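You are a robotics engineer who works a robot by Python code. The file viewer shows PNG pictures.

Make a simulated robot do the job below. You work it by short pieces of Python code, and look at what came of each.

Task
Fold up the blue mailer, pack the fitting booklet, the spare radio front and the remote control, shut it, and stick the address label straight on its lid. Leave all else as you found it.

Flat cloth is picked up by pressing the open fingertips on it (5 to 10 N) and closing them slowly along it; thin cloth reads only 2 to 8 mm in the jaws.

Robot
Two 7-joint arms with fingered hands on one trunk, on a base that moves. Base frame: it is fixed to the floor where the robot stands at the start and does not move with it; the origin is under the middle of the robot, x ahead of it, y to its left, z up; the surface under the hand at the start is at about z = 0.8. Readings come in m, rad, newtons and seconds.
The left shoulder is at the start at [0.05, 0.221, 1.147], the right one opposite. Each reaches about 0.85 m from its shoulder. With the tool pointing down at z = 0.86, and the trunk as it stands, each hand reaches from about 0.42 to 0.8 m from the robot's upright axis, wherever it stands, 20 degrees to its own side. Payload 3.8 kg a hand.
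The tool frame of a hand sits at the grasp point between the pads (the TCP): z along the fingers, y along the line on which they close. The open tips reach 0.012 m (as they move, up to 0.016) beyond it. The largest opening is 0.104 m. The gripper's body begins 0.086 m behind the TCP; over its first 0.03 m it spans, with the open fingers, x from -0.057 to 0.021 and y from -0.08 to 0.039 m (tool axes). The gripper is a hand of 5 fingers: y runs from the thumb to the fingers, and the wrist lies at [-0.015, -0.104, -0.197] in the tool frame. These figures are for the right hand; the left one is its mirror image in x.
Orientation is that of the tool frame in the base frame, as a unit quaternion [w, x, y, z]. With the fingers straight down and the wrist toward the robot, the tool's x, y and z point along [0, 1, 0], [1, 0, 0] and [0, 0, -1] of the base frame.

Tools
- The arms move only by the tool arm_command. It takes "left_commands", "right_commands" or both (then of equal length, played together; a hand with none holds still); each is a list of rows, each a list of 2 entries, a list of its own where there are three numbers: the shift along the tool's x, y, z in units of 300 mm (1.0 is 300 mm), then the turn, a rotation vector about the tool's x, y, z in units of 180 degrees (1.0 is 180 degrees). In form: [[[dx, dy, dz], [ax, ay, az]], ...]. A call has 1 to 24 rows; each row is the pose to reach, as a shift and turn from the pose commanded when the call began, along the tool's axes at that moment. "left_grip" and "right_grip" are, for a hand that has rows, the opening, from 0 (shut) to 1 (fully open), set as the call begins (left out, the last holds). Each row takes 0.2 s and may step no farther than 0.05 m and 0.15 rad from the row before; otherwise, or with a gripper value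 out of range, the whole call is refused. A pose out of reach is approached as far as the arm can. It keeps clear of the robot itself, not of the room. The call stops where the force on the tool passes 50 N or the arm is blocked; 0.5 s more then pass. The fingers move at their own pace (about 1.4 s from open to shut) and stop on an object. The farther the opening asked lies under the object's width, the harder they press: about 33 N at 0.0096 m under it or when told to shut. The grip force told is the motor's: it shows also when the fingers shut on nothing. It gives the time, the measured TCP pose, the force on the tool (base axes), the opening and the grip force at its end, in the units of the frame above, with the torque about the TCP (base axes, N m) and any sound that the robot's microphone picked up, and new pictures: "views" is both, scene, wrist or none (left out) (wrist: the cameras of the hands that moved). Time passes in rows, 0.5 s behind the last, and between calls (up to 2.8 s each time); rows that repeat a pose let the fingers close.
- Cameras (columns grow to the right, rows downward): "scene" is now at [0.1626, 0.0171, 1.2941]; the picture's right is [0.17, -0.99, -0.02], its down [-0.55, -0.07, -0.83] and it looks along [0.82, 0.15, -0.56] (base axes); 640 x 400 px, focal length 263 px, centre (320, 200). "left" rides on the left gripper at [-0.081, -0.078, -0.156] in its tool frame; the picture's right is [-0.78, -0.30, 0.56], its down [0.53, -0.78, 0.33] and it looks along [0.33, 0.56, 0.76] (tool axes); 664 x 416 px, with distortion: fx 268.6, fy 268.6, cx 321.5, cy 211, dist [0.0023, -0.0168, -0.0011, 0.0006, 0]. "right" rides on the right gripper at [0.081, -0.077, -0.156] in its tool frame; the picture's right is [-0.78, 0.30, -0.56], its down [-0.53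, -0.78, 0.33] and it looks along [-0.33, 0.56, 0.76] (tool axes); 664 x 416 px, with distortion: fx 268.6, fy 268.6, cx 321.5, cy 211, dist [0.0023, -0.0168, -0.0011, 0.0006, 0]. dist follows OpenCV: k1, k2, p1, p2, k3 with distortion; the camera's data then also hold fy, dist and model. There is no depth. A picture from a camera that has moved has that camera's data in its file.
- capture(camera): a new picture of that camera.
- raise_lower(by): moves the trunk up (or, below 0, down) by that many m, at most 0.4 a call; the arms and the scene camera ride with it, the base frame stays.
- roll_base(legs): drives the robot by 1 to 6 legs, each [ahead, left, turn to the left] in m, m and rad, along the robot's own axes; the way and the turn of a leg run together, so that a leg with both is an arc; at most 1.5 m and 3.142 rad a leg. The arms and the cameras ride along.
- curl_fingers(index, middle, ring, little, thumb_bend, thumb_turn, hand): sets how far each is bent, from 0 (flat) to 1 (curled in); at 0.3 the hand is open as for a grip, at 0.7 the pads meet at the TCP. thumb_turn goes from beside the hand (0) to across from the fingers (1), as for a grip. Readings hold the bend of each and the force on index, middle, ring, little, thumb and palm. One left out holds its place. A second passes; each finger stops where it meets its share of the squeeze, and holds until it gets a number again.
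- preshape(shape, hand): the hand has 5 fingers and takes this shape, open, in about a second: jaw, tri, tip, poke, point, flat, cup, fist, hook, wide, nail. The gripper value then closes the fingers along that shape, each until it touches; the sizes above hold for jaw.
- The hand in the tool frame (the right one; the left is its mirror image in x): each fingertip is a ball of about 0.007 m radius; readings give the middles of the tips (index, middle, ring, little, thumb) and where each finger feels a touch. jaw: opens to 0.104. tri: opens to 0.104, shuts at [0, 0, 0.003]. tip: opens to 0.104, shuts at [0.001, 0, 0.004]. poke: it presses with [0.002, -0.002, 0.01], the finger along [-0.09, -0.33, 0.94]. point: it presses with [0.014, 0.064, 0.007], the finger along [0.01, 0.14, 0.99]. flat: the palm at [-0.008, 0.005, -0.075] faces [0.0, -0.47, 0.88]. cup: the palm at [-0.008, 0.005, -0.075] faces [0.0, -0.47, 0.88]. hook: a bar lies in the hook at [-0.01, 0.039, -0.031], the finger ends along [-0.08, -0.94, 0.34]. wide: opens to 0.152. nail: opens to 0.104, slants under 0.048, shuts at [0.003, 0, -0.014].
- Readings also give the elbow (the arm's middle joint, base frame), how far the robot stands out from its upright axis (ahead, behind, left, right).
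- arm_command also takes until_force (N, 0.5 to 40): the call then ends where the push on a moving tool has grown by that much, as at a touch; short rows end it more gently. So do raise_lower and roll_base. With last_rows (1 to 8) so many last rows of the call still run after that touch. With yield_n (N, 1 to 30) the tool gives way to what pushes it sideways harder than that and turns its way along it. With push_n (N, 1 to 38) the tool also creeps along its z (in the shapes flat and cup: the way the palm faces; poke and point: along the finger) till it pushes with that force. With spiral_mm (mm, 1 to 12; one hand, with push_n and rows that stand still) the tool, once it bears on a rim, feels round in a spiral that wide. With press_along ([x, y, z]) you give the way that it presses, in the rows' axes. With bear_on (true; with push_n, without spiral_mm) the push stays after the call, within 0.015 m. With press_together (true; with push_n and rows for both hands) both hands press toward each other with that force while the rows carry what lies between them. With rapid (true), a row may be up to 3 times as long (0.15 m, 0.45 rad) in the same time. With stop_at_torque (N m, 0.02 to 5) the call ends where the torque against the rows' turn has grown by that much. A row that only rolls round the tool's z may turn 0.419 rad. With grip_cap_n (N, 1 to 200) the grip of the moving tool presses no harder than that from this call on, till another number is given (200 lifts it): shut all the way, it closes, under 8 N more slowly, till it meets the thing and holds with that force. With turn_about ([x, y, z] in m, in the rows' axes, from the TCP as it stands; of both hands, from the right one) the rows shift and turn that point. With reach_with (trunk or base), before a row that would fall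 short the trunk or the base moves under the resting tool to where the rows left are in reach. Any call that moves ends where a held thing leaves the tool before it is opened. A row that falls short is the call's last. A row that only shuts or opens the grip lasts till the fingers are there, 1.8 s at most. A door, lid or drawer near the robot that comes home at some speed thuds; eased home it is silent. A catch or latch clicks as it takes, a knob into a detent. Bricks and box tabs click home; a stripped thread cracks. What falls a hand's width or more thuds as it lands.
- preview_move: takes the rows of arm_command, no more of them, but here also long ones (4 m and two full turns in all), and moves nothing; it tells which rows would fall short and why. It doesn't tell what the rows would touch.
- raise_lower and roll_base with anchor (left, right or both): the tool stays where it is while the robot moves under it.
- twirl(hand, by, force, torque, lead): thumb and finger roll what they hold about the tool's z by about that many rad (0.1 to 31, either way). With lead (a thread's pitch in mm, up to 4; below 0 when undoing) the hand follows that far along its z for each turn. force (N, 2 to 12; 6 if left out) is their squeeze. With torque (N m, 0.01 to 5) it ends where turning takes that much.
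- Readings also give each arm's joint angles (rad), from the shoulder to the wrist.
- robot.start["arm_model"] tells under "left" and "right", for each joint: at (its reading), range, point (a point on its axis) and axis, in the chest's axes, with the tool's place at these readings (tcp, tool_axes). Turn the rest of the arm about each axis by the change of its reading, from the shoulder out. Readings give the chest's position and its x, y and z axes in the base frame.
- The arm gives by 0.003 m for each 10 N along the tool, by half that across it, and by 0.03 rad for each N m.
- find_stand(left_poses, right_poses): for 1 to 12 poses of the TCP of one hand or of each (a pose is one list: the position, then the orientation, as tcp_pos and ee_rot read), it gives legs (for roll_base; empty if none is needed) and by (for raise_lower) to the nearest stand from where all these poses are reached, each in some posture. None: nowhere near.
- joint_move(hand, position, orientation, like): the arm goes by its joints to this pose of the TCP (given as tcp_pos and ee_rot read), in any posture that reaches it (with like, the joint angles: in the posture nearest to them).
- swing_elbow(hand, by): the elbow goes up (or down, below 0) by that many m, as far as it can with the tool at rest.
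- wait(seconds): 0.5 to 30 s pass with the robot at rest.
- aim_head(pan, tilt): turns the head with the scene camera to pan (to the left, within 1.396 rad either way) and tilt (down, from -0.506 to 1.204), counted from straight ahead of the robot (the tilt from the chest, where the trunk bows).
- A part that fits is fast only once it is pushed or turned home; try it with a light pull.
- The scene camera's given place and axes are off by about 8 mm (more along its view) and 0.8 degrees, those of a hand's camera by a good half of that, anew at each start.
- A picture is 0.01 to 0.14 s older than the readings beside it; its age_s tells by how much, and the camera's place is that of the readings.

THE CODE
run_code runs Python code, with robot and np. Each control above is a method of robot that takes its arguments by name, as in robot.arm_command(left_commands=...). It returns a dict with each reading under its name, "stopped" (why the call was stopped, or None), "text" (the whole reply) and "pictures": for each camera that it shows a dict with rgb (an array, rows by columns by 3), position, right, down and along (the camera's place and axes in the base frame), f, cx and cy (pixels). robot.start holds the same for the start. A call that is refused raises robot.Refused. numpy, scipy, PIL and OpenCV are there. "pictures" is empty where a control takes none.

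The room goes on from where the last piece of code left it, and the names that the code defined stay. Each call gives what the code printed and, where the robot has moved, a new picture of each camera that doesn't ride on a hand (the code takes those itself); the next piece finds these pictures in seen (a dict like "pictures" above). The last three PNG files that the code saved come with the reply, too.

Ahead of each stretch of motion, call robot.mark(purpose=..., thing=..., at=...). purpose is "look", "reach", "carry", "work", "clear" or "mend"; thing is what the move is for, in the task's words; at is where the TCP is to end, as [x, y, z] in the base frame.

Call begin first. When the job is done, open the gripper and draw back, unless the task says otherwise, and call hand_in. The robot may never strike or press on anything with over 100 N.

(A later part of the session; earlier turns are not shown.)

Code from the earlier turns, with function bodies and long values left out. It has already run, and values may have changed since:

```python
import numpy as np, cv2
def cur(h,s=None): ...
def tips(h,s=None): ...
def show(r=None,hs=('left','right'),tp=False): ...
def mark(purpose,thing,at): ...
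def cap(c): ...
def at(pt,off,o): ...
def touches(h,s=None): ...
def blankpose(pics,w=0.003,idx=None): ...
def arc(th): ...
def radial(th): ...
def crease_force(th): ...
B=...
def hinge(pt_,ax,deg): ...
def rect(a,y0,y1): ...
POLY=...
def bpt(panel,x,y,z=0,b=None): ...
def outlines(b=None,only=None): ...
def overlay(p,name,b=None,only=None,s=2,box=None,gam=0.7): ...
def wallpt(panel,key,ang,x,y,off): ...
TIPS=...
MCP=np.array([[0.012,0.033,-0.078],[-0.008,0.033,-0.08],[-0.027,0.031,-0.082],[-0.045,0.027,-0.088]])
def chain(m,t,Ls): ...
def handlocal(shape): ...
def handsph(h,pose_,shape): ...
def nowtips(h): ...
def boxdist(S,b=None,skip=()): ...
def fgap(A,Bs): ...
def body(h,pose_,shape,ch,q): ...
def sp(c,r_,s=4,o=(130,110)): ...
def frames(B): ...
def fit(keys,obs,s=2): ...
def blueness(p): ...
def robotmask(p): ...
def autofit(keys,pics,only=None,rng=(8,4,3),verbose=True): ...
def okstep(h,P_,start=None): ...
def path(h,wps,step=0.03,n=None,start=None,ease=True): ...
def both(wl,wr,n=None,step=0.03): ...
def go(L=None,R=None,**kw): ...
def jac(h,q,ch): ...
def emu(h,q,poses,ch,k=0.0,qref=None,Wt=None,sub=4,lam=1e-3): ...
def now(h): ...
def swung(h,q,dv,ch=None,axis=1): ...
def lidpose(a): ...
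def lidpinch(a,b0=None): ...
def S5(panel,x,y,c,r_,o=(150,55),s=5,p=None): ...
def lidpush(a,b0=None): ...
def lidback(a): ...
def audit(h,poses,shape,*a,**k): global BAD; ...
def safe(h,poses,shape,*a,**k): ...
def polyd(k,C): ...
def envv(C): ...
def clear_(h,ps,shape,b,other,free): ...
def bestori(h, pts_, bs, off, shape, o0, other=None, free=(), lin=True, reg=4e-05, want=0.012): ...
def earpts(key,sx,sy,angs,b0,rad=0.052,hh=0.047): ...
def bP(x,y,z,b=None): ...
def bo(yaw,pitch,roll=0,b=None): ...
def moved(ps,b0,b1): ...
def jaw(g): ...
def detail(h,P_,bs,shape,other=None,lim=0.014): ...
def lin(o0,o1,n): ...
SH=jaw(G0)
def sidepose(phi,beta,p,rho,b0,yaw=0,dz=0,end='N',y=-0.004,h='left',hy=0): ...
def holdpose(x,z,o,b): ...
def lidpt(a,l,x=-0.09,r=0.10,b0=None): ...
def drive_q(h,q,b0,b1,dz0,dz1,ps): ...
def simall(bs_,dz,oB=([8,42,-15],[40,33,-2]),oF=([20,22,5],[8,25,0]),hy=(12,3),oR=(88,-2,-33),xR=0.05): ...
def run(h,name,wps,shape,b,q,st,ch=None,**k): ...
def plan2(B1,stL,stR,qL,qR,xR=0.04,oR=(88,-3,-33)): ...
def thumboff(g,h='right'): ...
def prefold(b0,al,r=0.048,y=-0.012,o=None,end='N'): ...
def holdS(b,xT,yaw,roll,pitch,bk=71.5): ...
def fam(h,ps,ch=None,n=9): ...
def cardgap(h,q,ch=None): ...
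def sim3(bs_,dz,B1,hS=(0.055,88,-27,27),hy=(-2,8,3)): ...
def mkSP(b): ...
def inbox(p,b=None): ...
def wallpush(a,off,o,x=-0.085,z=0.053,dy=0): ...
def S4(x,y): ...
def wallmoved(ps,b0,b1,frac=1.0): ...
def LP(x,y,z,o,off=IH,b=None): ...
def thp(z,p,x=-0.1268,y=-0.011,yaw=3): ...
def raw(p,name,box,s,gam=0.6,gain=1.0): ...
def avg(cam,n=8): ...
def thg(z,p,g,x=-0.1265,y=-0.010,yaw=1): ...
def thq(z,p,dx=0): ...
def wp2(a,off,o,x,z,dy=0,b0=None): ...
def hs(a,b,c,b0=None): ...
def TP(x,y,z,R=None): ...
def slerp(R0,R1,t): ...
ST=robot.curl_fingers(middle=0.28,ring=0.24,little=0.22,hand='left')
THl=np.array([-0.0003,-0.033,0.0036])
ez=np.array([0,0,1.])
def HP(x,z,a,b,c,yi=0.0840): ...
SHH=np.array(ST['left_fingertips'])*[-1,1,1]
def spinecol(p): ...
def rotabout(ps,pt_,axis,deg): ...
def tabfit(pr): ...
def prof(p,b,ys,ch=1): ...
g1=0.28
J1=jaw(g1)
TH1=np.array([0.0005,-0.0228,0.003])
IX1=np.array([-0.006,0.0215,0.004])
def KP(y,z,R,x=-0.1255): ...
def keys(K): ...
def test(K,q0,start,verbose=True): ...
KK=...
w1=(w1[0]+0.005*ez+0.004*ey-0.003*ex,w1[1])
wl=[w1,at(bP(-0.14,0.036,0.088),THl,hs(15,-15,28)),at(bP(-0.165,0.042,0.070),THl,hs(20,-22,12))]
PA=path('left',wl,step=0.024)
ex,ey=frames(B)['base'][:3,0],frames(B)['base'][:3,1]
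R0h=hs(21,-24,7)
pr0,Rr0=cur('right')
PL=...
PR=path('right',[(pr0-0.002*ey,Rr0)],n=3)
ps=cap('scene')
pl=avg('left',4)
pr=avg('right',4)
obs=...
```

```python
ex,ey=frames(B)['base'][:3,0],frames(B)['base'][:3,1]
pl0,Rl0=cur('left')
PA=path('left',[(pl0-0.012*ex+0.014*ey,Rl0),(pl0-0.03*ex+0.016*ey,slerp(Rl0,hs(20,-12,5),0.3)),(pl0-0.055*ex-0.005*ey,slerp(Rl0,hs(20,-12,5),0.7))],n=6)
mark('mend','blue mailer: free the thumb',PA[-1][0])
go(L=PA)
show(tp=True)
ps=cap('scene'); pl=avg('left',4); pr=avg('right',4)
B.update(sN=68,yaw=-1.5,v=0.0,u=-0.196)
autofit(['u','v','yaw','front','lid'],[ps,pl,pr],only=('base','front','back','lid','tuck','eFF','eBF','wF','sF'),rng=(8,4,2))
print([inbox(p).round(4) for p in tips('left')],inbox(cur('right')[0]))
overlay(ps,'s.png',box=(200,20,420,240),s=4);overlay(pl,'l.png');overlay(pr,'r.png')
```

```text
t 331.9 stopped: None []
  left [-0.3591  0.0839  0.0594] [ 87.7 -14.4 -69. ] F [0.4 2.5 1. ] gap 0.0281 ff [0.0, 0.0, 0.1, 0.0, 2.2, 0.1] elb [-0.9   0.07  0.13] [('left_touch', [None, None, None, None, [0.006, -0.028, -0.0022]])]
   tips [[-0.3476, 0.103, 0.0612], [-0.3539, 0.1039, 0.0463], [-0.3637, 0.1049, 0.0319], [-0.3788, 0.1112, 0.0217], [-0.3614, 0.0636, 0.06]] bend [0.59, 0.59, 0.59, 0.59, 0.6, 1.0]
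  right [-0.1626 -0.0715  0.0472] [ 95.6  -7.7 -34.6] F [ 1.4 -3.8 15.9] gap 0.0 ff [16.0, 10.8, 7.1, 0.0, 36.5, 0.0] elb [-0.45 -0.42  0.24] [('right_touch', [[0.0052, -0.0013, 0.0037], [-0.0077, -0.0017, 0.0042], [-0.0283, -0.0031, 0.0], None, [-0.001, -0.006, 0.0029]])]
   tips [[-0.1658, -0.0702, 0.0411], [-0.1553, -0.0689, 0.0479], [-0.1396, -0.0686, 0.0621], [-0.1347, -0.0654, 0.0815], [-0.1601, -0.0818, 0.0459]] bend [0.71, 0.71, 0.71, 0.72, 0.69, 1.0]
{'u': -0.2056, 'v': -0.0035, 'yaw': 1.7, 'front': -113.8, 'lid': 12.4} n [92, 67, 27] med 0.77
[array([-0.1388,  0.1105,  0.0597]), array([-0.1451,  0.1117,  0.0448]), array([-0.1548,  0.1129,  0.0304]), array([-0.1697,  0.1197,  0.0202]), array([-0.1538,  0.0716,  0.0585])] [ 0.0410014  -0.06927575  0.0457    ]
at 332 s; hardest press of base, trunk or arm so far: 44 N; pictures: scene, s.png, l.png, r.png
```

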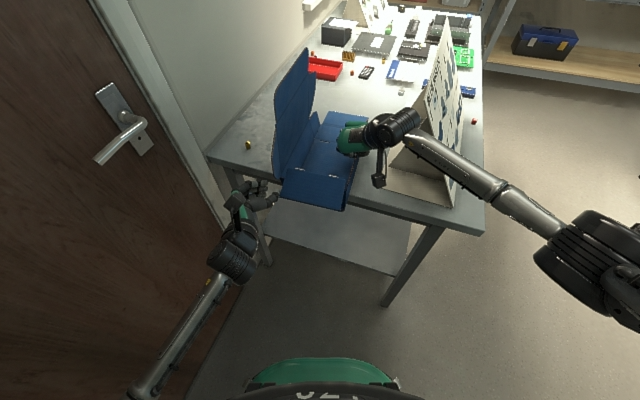

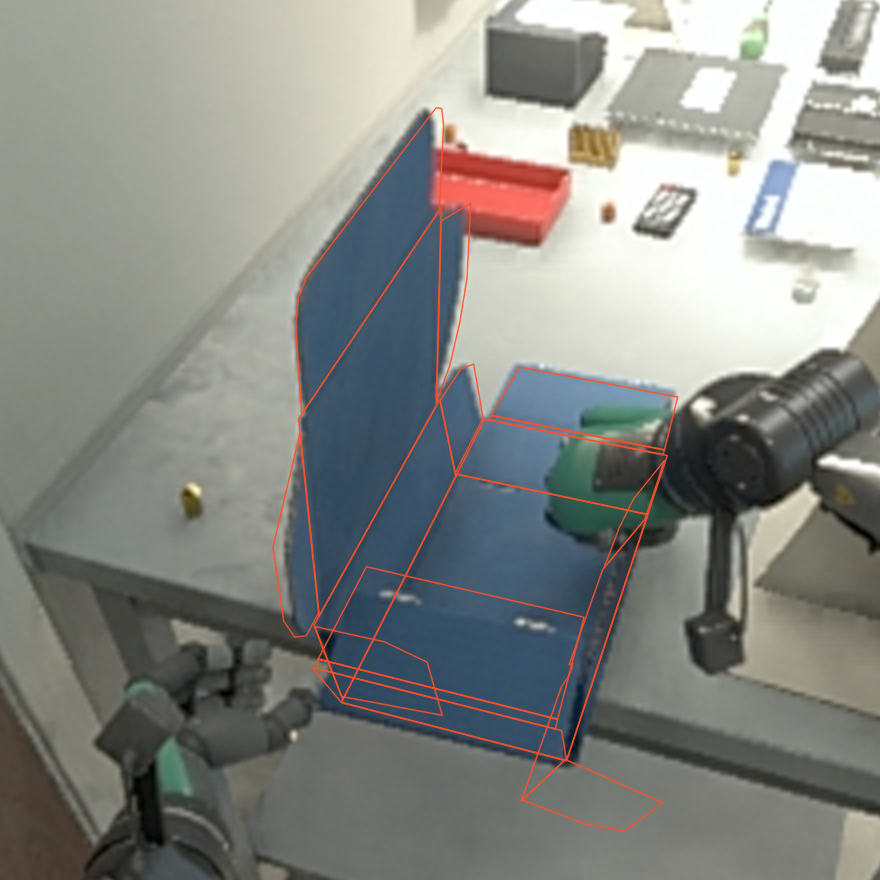

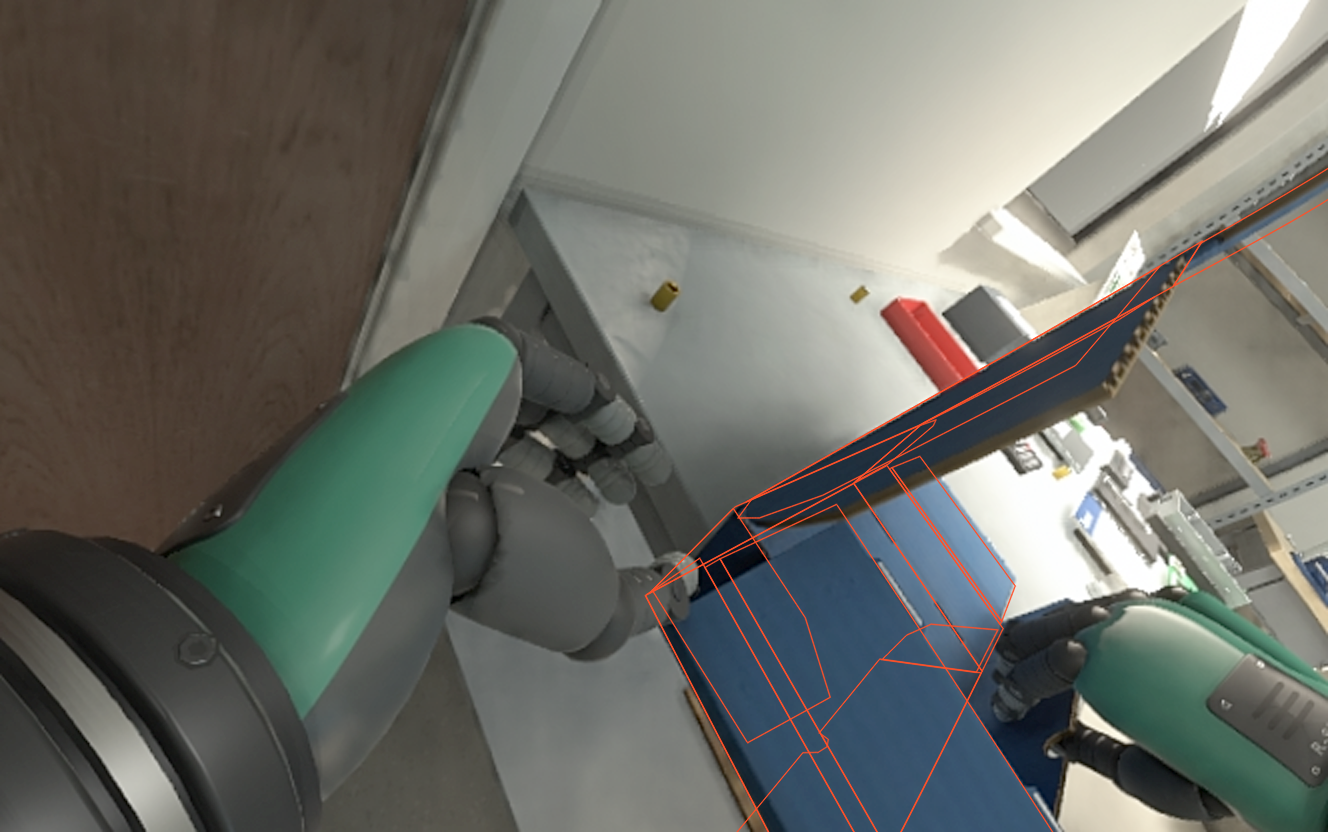

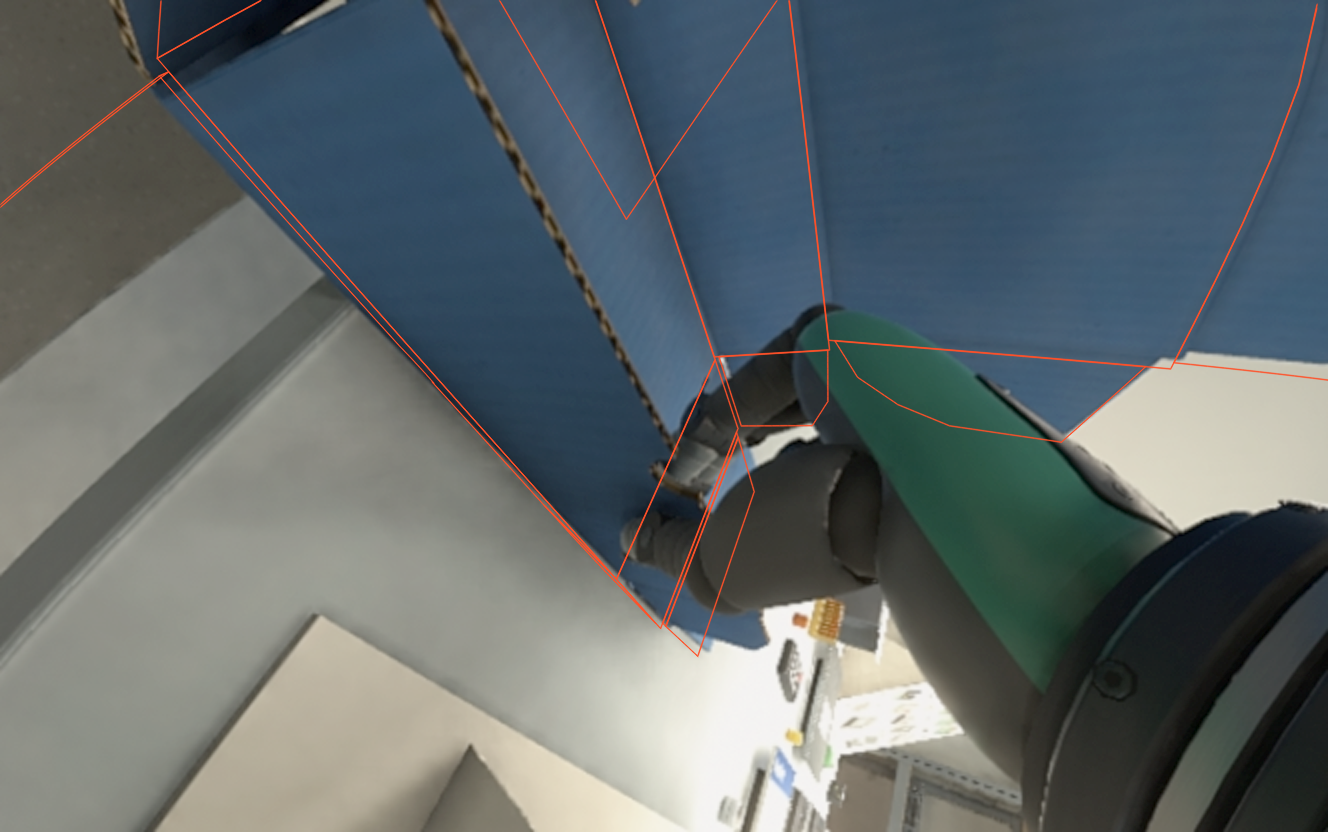

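```python
import inspect
B['front']=96; B['yaw']=3.5; B['sN']=48
ps=avg('scene',6); pl=avg('left',6); pr=avg('right',6)
overlay(ps,'a.png'); overlay(pl,'b.png'); overlay(pr,'c.png')
show(tp=True)
print(KK)
```

```text
t 331.9 stopped: None []
  left [-0.3591  0.0839  0.0594] [ 87.7 -14.4 -69. ] F [0.4 2.5 1. ] gap 0.0281 ff [0.0, 0.0, 0.1, 0.0, 2.2, 0.1] elb [-0.9   0.07  0.13] [('left_touch', [None, None, None, None, [0.006, -0.028, -0.0022]])]
   tips [[-0.3476, 0.103, 0.0612], [-0.3539, 0.1039, 0.0463], [-0.3637, 0.1049, 0.0319], [-0.3788, 0.1112, 0.0217], [-0.3614, 0.0636, 0.06]] bend [0.59, 0.59, 0.59, 0.59, 0.6, 1.0]
  right [-0.1626 -0.0715  0.0472] [ 95.6  -7.7 -34.6] F [ 1.4 -3.8 15.9] gap 0.0 ff [16.0, 10.8, 7.1, 0.0, 36.5, 0.0] elb [-0.45 -0.42  0.24] [('right_touch', [[0.0052, -0.0013, 0.0037], [-0.0077, -0.0017, 0.0042], [-0.0283, -0.0031, 0.0], None, [-0.001, -0.006, 0.0029]])]
   tips [[-0.1658, -0.0702, 0.0411], [-0.1553, -0.0689, 0.0479], [-0.1396, -0.0686, 0.0621], [-0.1347, -0.0654, 0.0815], [-0.1601, -0.0818, 0.0459]] bend [0.71, 0.71, 0.71, 0.72, 0.69, 1.0]
[(0.043, 0.058, array([[-0.41982084, -0.0589469 ,  0.90569075],
       [-0.0678712 ,  0.9971336 ,  0.03343768],
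       [-0.90506572, -0.04743248, -0.42261826]])), (0.0, 0.056, array([[-0.43395964, -0.08154769,  0.89723409],
       [ 0.07870788,  0.98865579,  0.12792496],
       [-0.89748766,  0.12613367, -0.42261826]])), (-0.028, 0.06, array([[-0.41841781,  0.09753893,  0.90300205],
       [ 0.62856312,  0.74876646,  0.21037396],
       [-0.65561799,  0.65561799, -0.37460659]])), (-0.028, 0.062, array([[-0.12309886,  0.48566199,  0.86543579],
       [ 0.98093394,  0.1916969 ,  0.03195148],
       [-0.15038373,  0.85286853, -0.5       ]])), (-0.025, 0.06, array([[ 1.19887798e-01,  8.13243867e-01,  5.69439486e-01],
       [ 9.92787448e-01, -9.82063344e-02, -6.87648157e-02],
       [-3.51214273e-17,  5.73576436e-01, -8.19152044e-01]]))]
at 332 s; hardest press of base, trunk or arm so far: 44 N; pictures: a.png, b.png, c.png
```

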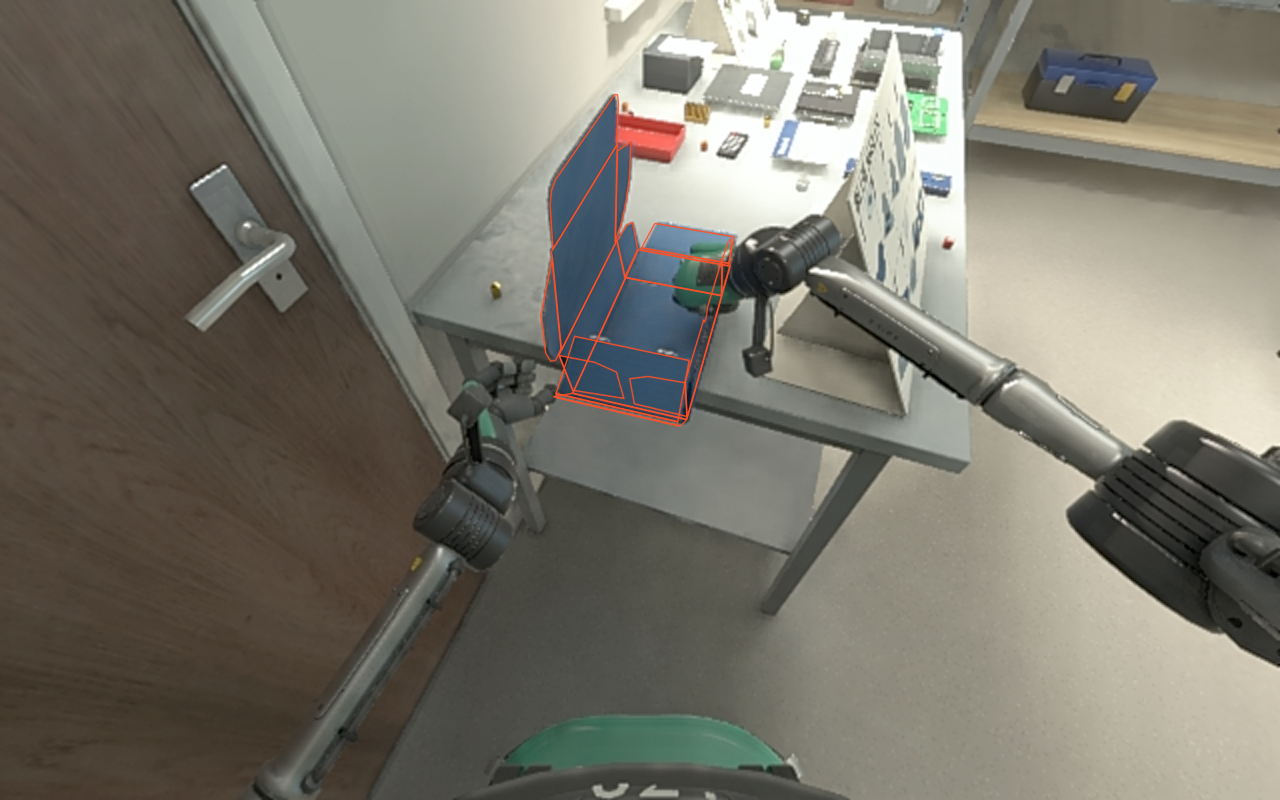

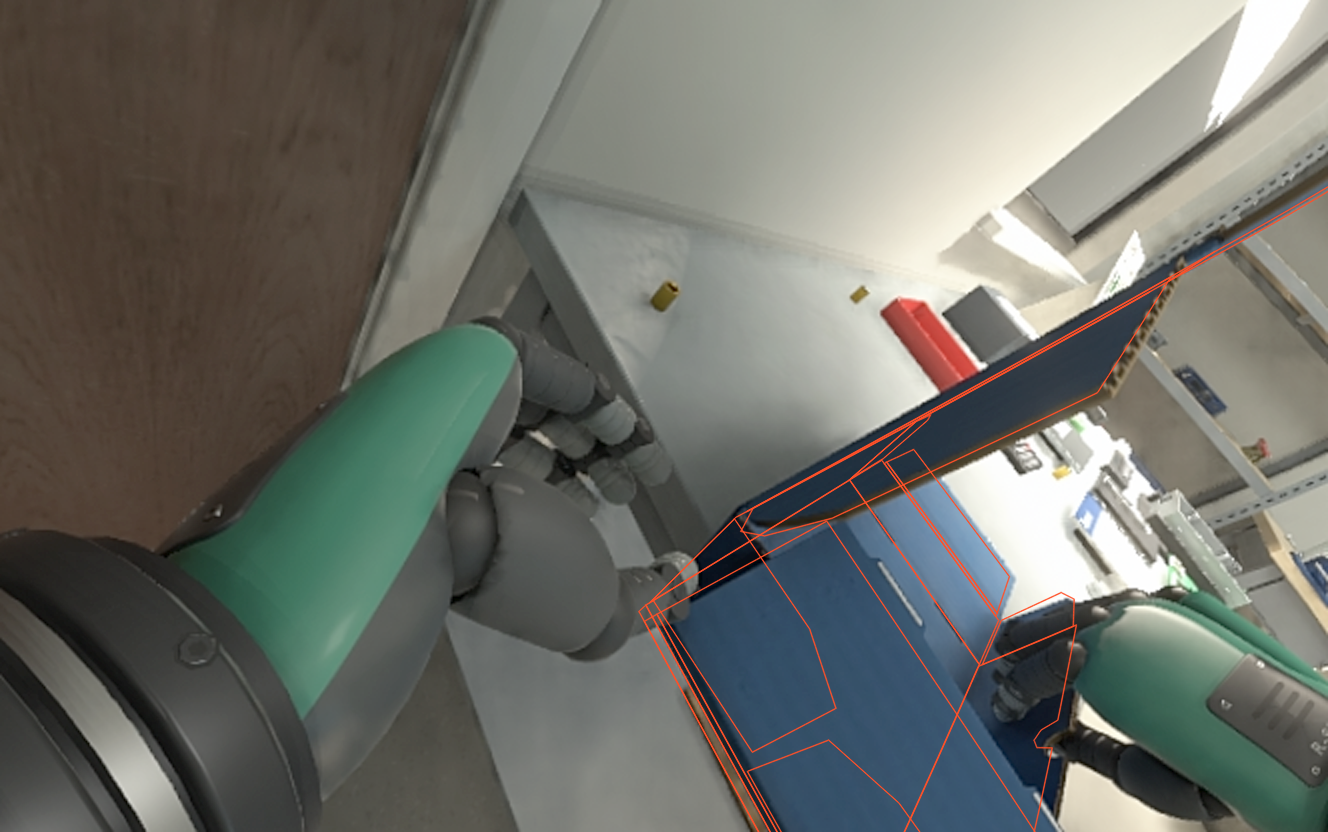

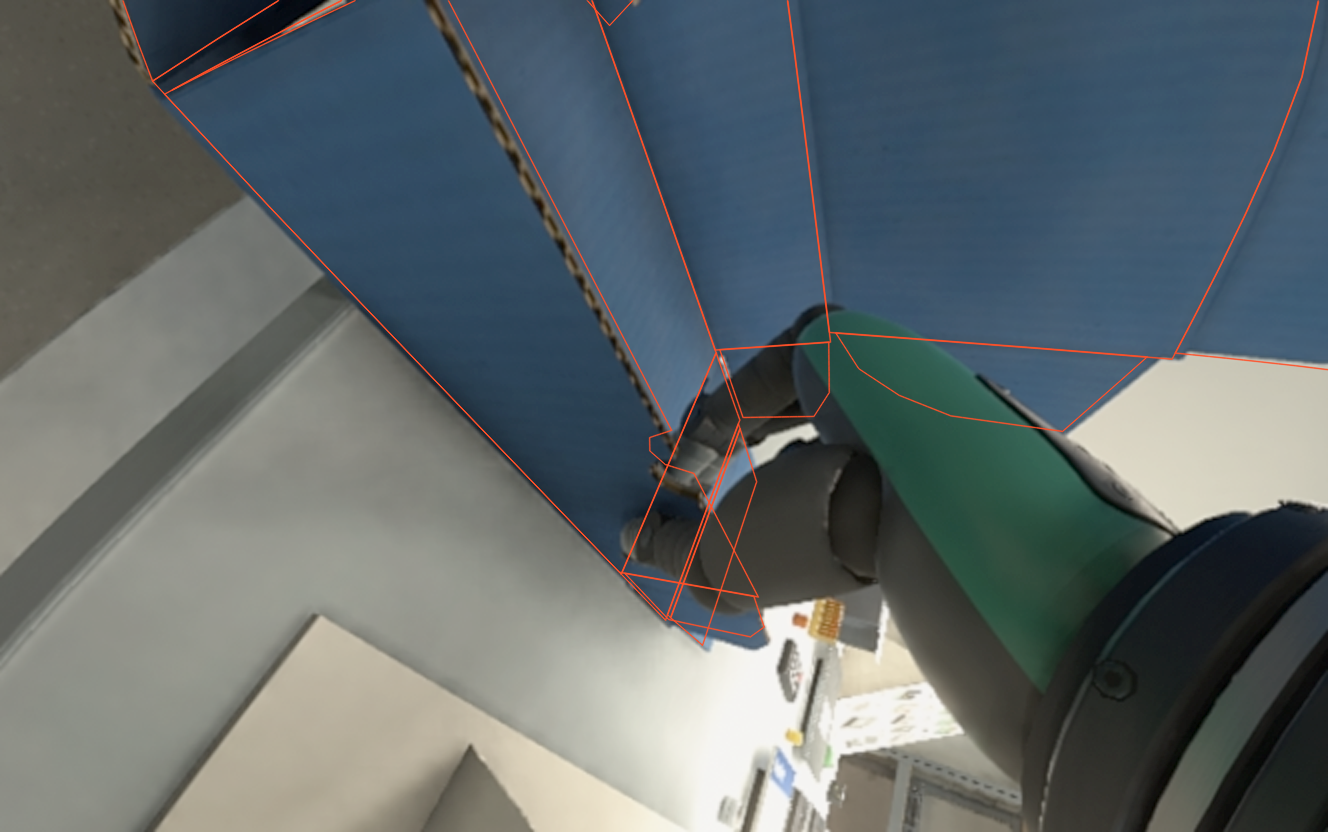

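```python
B['front']=92
autofit(['u','v','yaw','front','lid','wN'],[ps,pl,pr],only=['base','front','lid','tuck','wN','sF','s2F'] if False else None) if False else None
print(POLY.keys())
raw(pl,'a.png',(280,220,440,380),7,0.6)
raw(ps,'b.png',(230,150,370,230),9,0.6)
overlay(ps,'c.png',s=9,box=(230,150,370,230))
```

```text
dict_keys(['base', 'front', 'back', 'lid', 'tuck', 'eFN', 'eBN', 'sN', 's1N', 's2N', 'wN', 'eFF', 'eBF', 'sF', 's1F', 's2F', 'wF'])
at 332 s; hardest press of base, trunk or arm so far: 44 N; pictures: a.png, b.png, c.png
```

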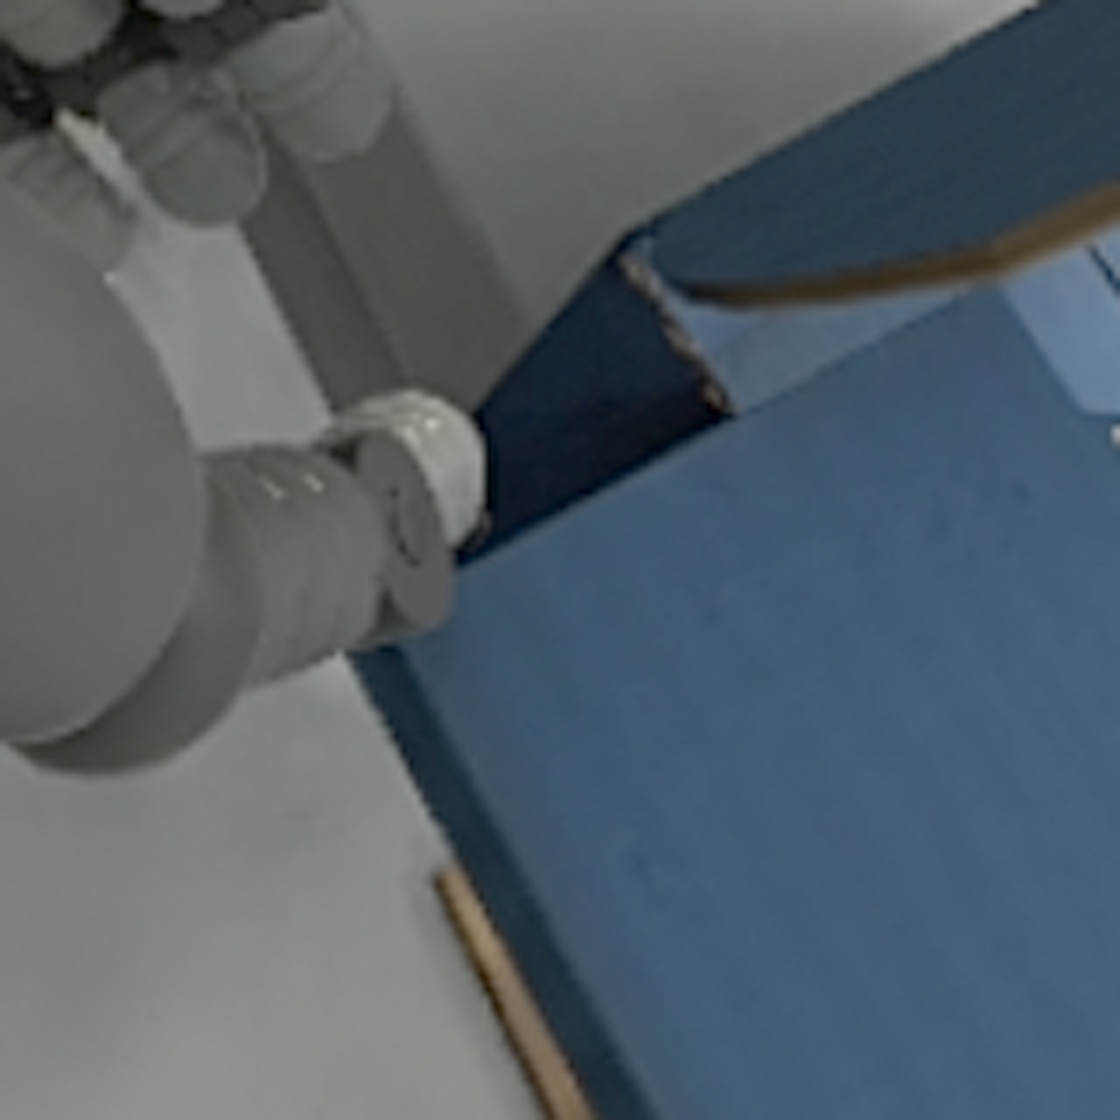

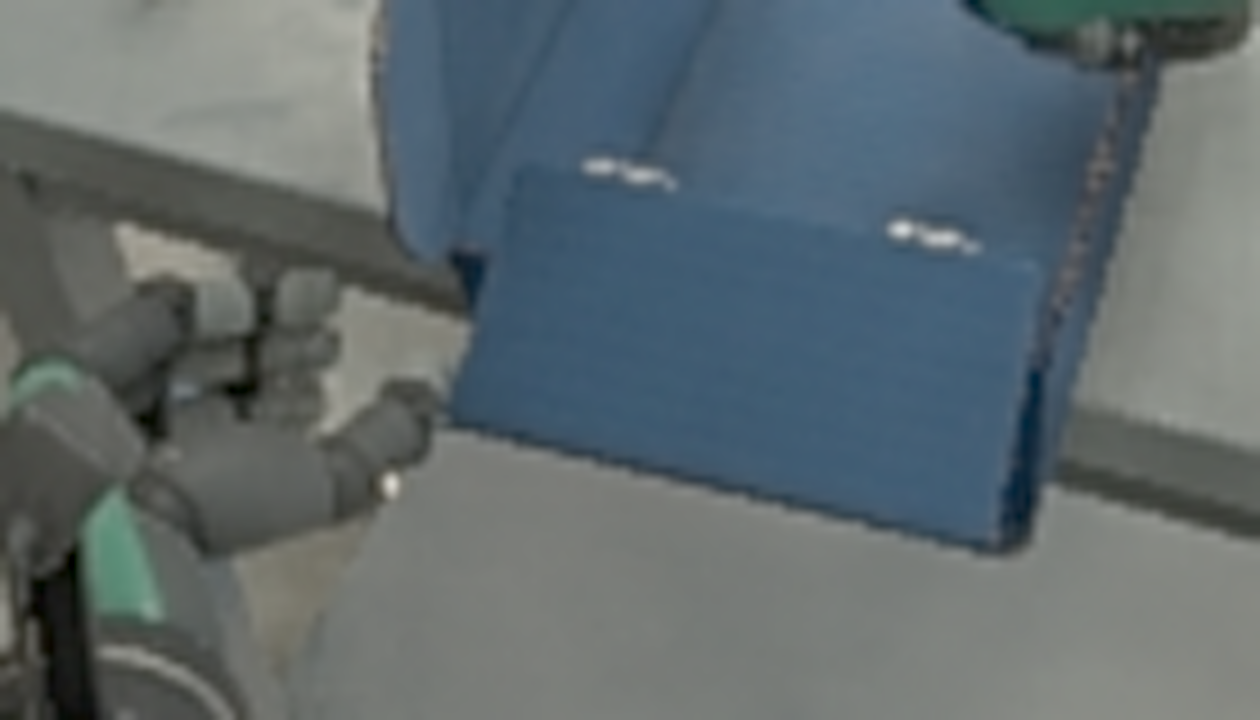

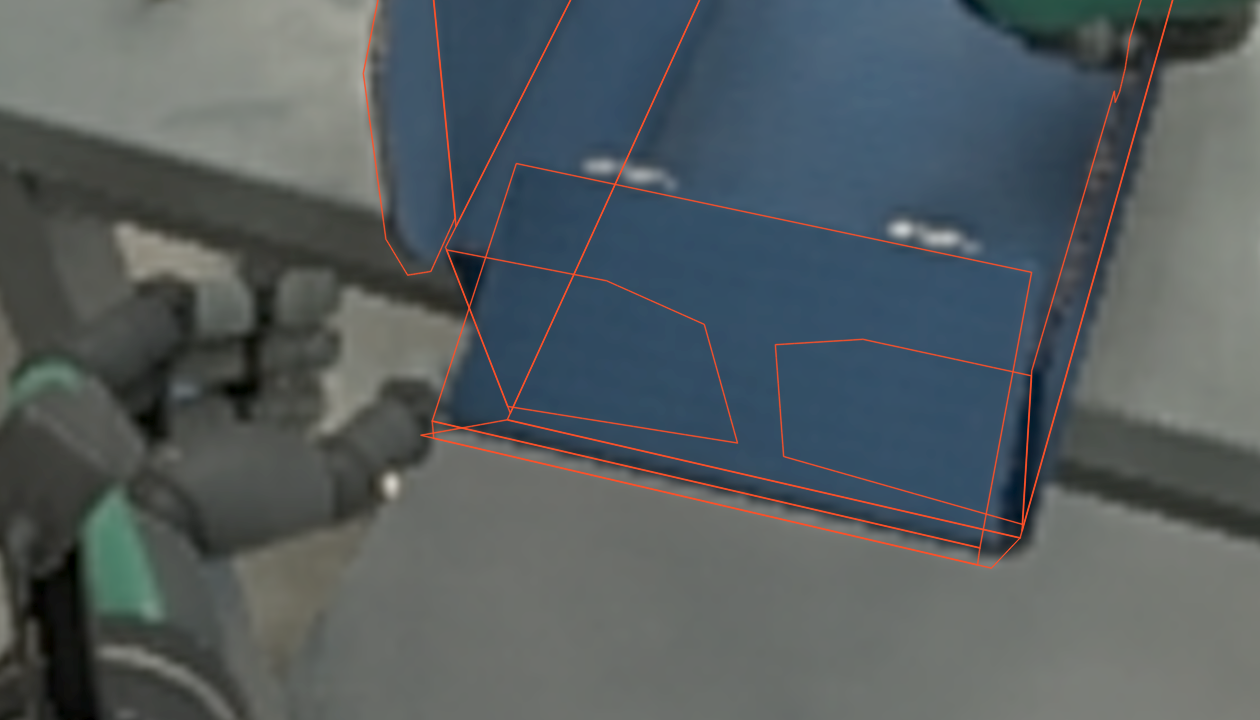

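```python
print({k:np.round(v,4).tolist() for k,v in TIPS.items()}); print(SH); print(MCP)
print(TH1,IX1,np.round(J1,4).tolist(), ST['left_fingertips'])
B['sN']=50
autofit(['u','v','yaw'],[ps,pl,pr],only=['base','sF','s2F','front','lid','tuck','wN','eFF','wF'])
autofit(['u','v','yaw','front','lid','wN','sN','s2N'],[ps,pl,pr])
overlay(pl,'b.png'); overlay(pr,'c.png');overlay(ps,'a.png',s=5,box=(230,30,430,230))
```

```text
{'jaw': [[0.006, 0.059, 0.003], [-0.011, 0.059, 0.004], [-0.028, 0.06, 0.0], [-0.043, 0.057, -0.019], [0.0, -0.06, 0.002]], 'shut': [[0.006, 0.0125, 0.004], [-0.011, 0.0125, 0.004], [-0.027, 0.0125, 0.0], [-0.042, 0.015, -0.012], [0.0, -0.0125, 0.003]], 'point': [[0.014, 0.064, 0.0], [-0.0095, -0.0087, -0.0544], [-0.0255, -0.0103, -0.0568], [-0.0371, -0.0102, -0.0628], [0.0194, 0.0332, -0.0273]], 'prong': [[0.011, 0.0959, -0.0236], [-0.0113, 0.1054, -0.019], [-0.0319, 0.0965, -0.0248], [-0.0539, 0.0784, -0.0382], [0.0038, -0.0108, 0.005]], 'sh0': [[0.006, 0.0075, 0.004], [-0.011, 0.0075, 0.004], [-0.027, 0.0075, 0.0], [-0.042, 0.01, -0.012], [0.0, -0.0085, 0.003]]}
[[ 0.006    0.03222  0.00352]
 [-0.011    0.03222  0.004  ]
 [-0.02748  0.0327   0.     ]
 [-0.04248  0.03256 -0.01536]
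 [ 0.      -0.03322  0.00252]]
[[ 0.012  0.033 -0.078]
 [-0.008  0.033 -0.08 ]
 [-0.027  0.031 -0.082]
 [-0.045  0.027 -0.088]]
[ 0.0005 -0.0228  0.003 ] [-0.006   0.0215  0.004 ] [[0.006, 0.0219, 0.0037], [-0.011, 0.0219, 0.004], [-0.0273, 0.0222, 0.0], [-0.0423, 0.0232, -0.014], [0.0, -0.0229, 0.0027]] [[-0.0055, 0.0212, 0.0043], [0.0107, 0.0217, 0.0035], [0.0276, 0.0213, -0.0005], [0.0426, 0.0242, -0.0123], [0.0, -0.0202, 0.0036]]
{'u': -0.2048, 'v': -0.0041, 'yaw': 3.1} n [154, 89, 47] med 1.02
{'u': -0.2054, 'v': -0.0048, 'yaw': 3.5, 'front': 93.5, 'lid': 11.5, 'wN': 10.9, 'sN': 50.3, 's2N': -12.4} n [251, 106, 63] med 0.76
at 332 s; hardest press of base, trunk or arm so far: 44 N; pictures: b.png, c.png, a.png
```

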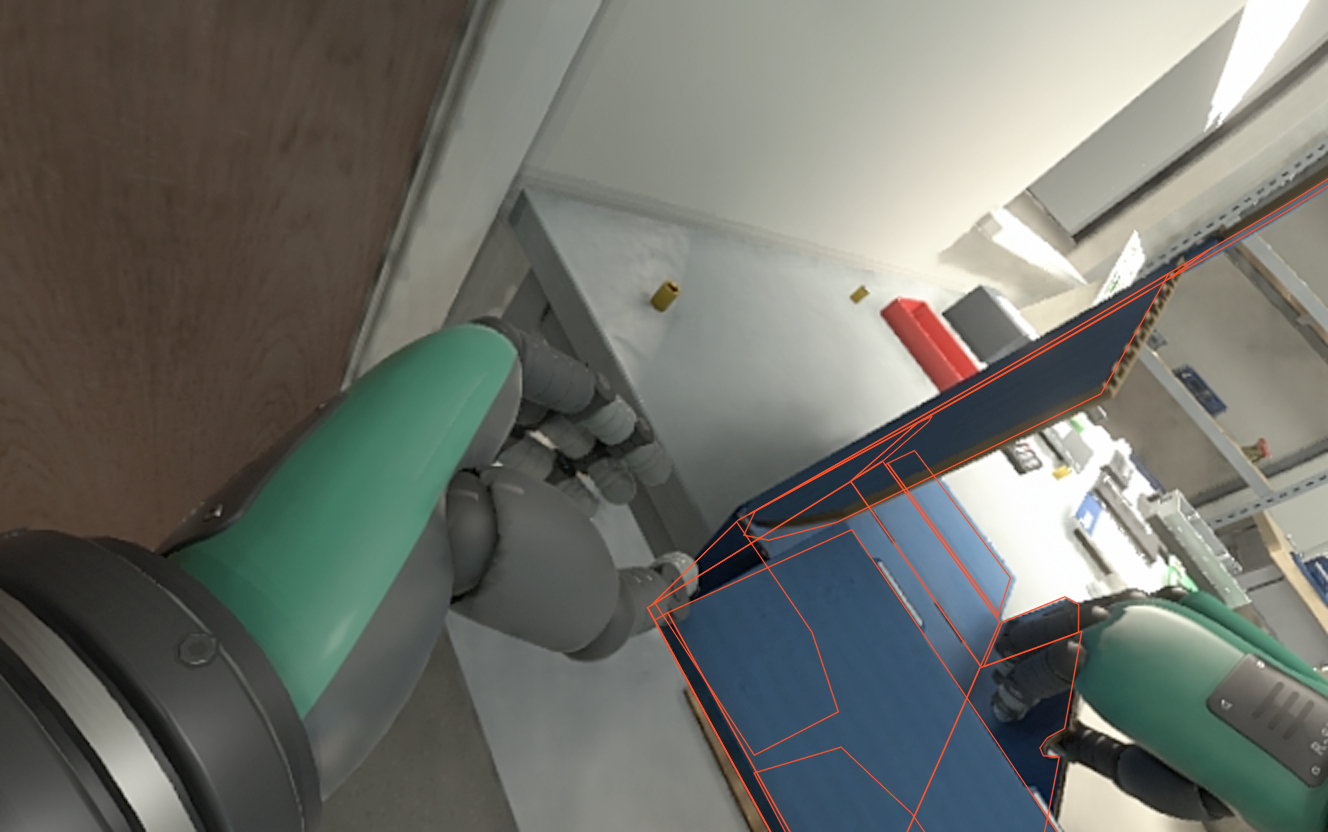

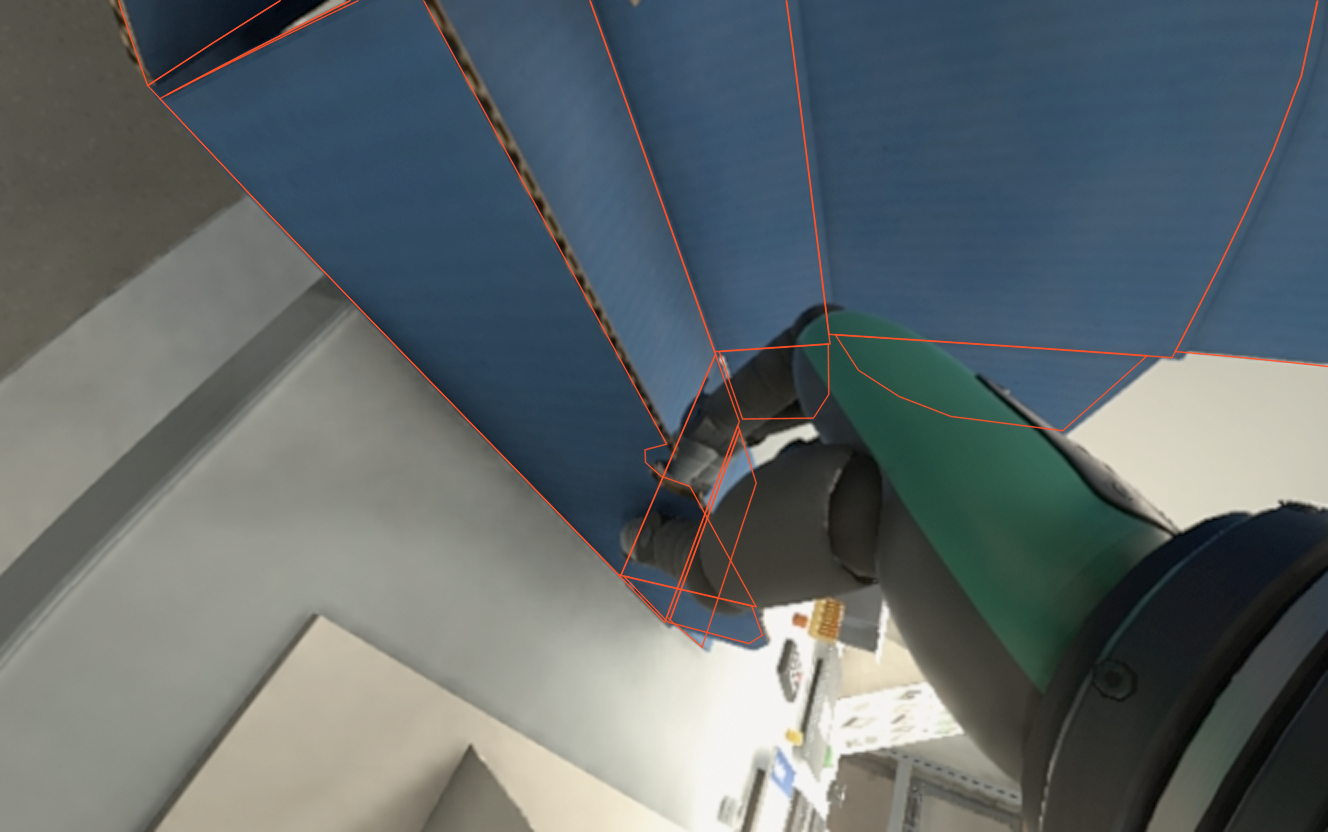

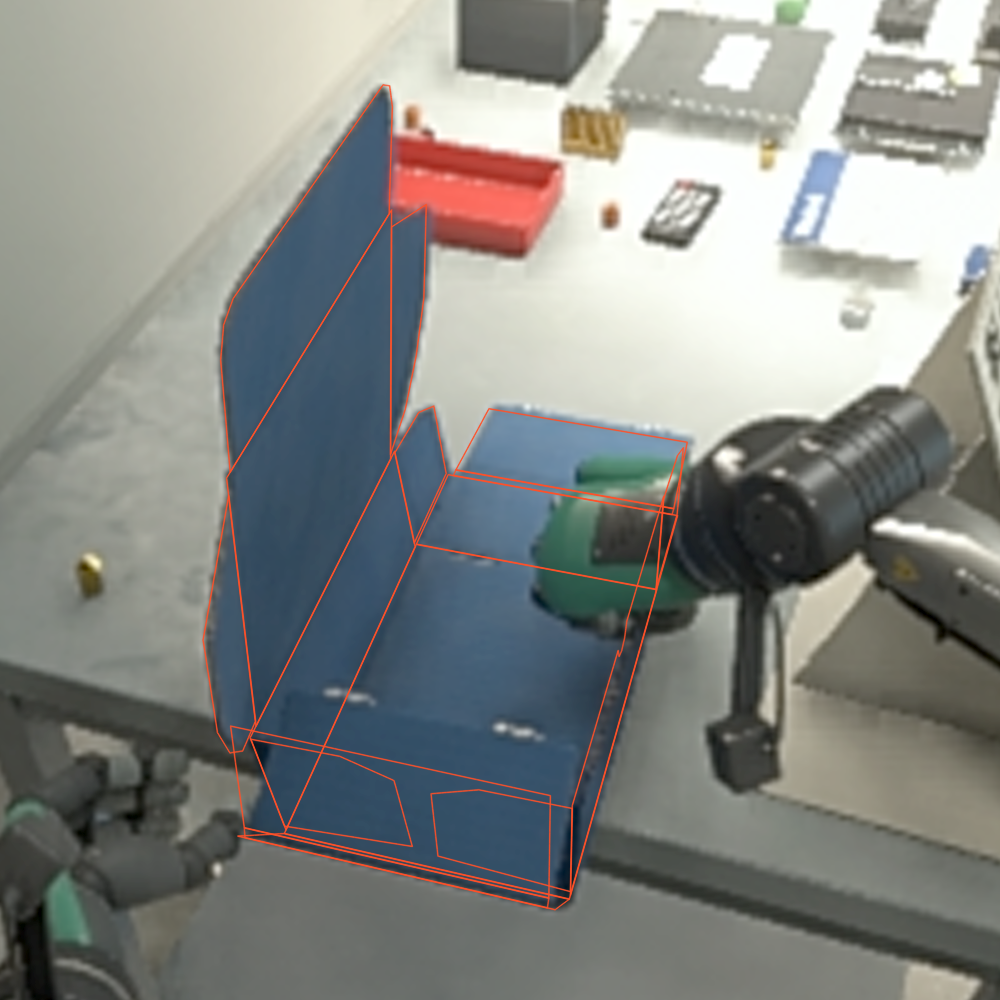

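```python
B['s2N']=52;B['s1N']=52;B['front']=93
print(inbox(tips('left')[4]).round(4))
p0,R0=cur('left');th=np.array(ST['left_fingertips'][4])
R1=hs(21,-12,5)
L1=[(p0+0.018*ey_,R0) for ey_ in [frames(B)['base'][:3,1]]]+[at(bP(-0.186,0.092,0.058),TH1,R1)]
P1=path('left',L1,step=0.015)
TH5=np.array([0,-0.0365,0.0025])
P2=path('left',[at(bP(-0.19,0.04,0.057),TH5,R1),at(bP(-0.186,-0.010,0.056),TH5,R1)],start=P1[-1])
Bq=dict(B,sN=66)
S,q=audit('left',P1,J1,bs=B);S,q=audit('left',P2,jaw(0.5),bs=Bq,q0=q)
print(len(P1),len(P2))
```

```text
[-0.1515  0.0777  0.0585]
left err 0.000 {'sN': (0.001, 'thumbtip', 0), 's1N': (0.001, 'thumbtip', 0), 's2N': (0.001, 'thumbtip', 0)} min|j6| 0.62 limit j4 0.48 q [-0.27  0.19 -0.35  2.04 -0.88 -0.71  2.42]
left err 0.000 {} min|j6| 0.72 limit j2 0.42 q [-0.29  0.02 -0.51  1.96 -1.16 -0.78  2.5 ]
6 4
at 332 s; hardest press of base, trunk or arm so far: 44 N; pictures: none, as the robot has not moved
```

```python
mark('mend','blue mailer',P1[-1][0])
go(L=P1);show(tp=True)
pl=cap('left');raw(pl,'a.png',(150,100,664,416),2.5,0.6)
```

```text
t 333.6 stopped: None []
  left [-0.3947  0.0998  0.0583] [ 95.9 -13.3 -68.5] F [-0.5  0.6 -0.1] gap 0.0304 ff [0.0, 0.1, 0.0, 0.0, 0.1, 0.1] elb [-0.92  0.04  0.13] []
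   tips [[-0.3863, 0.1204, 0.0601], [-0.3929, 0.1204, 0.0453], [-0.4028, 0.1199, 0.031], [-0.4189, 0.1238, 0.021], [-0.3949, 0.0765, 0.0594]] bend [0.59, 0.59, 0.59, 0.59, 0.58, 1.0]
  right [-0.1627 -0.0715  0.0471] [ 95.6  -7.7 -34.6] F [ 1.4 -2.3 15.2] gap 0.0 ff [16.4, 11.1, 7.3, 0.1, 36.2, 0.0] elb [-0.45 -0.42  0.24] [('right_touch', [[0.0045, -0.0023, 0.0041], [-0.0065, -0.0021, 0.004], [-0.0282, -0.0032, 0.0008], None, [-0.0009, -0.0054, 0.0025]])]
   tips [[-0.166, -0.0702, 0.041], [-0.1554, -0.0688, 0.0478], [-0.1397, -0.0686, 0.062], [-0.1348, -0.0654, 0.0814], [-0.1602, -0.0817, 0.0458]] bend [0.71, 0.71, 0.71, 0.72, 0.7, 1.0]
at 334 s; hardest press of base, trunk or arm so far: 44 N; pictures: scene, a.png
```

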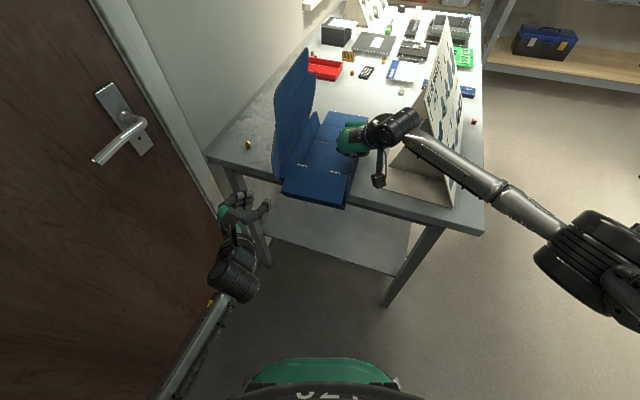

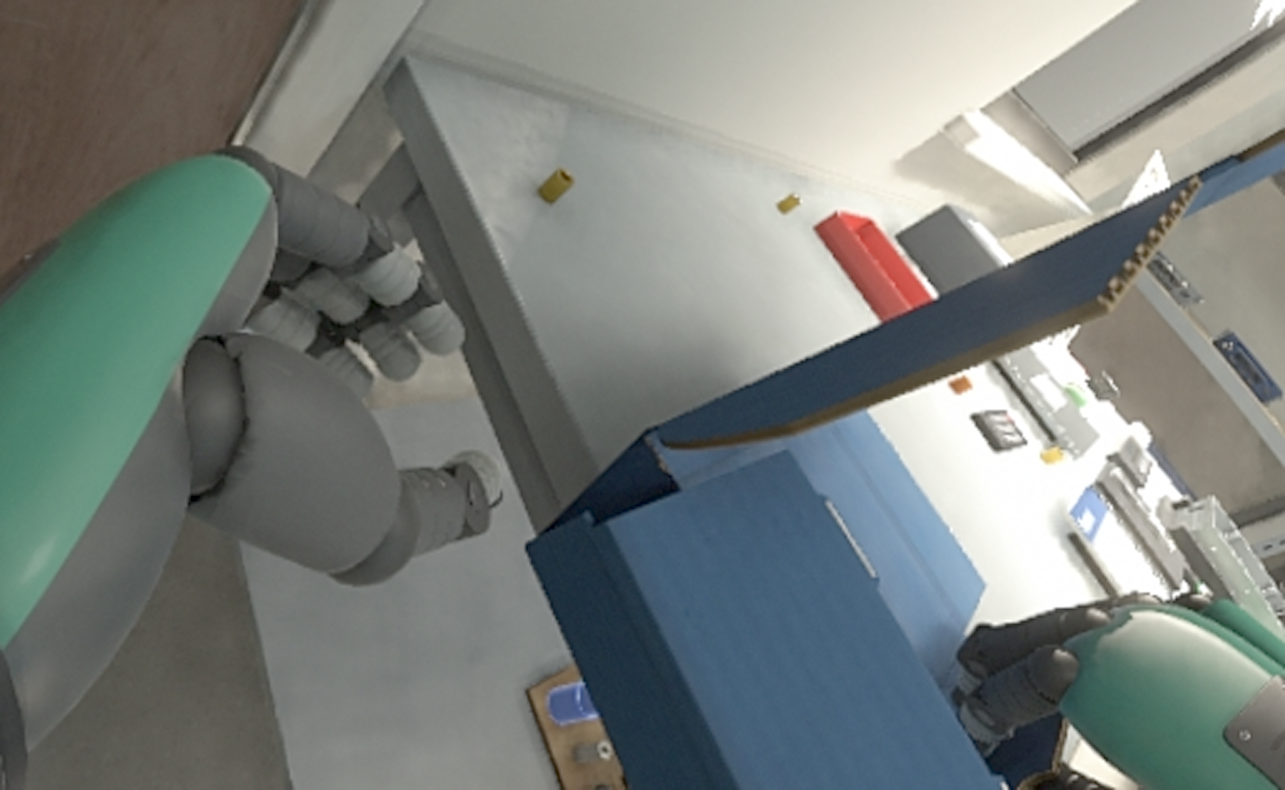

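```python
ps=avg('scene',4); pl=avg('left',4); pr=avg('right',4)
B['sN']=58
autofit(['u','v','yaw','front','lid','wN','sN'],[ps,pl,pr])
overlay(pl,'b.png');overlay(ps,'a.png',s=5,box=(230,30,430,230))
```

```text
{'u': -0.2047, 'v': -0.0045, 'yaw': 3.0, 'front': 93.2, 'lid': 10.3, 'wN': 13.6, 'sN': 55.1} n [268, 185, 66] med 0.9
at 334 s; hardest press of base, trunk or arm so far: 44 N; pictures: b.png, a.png
```

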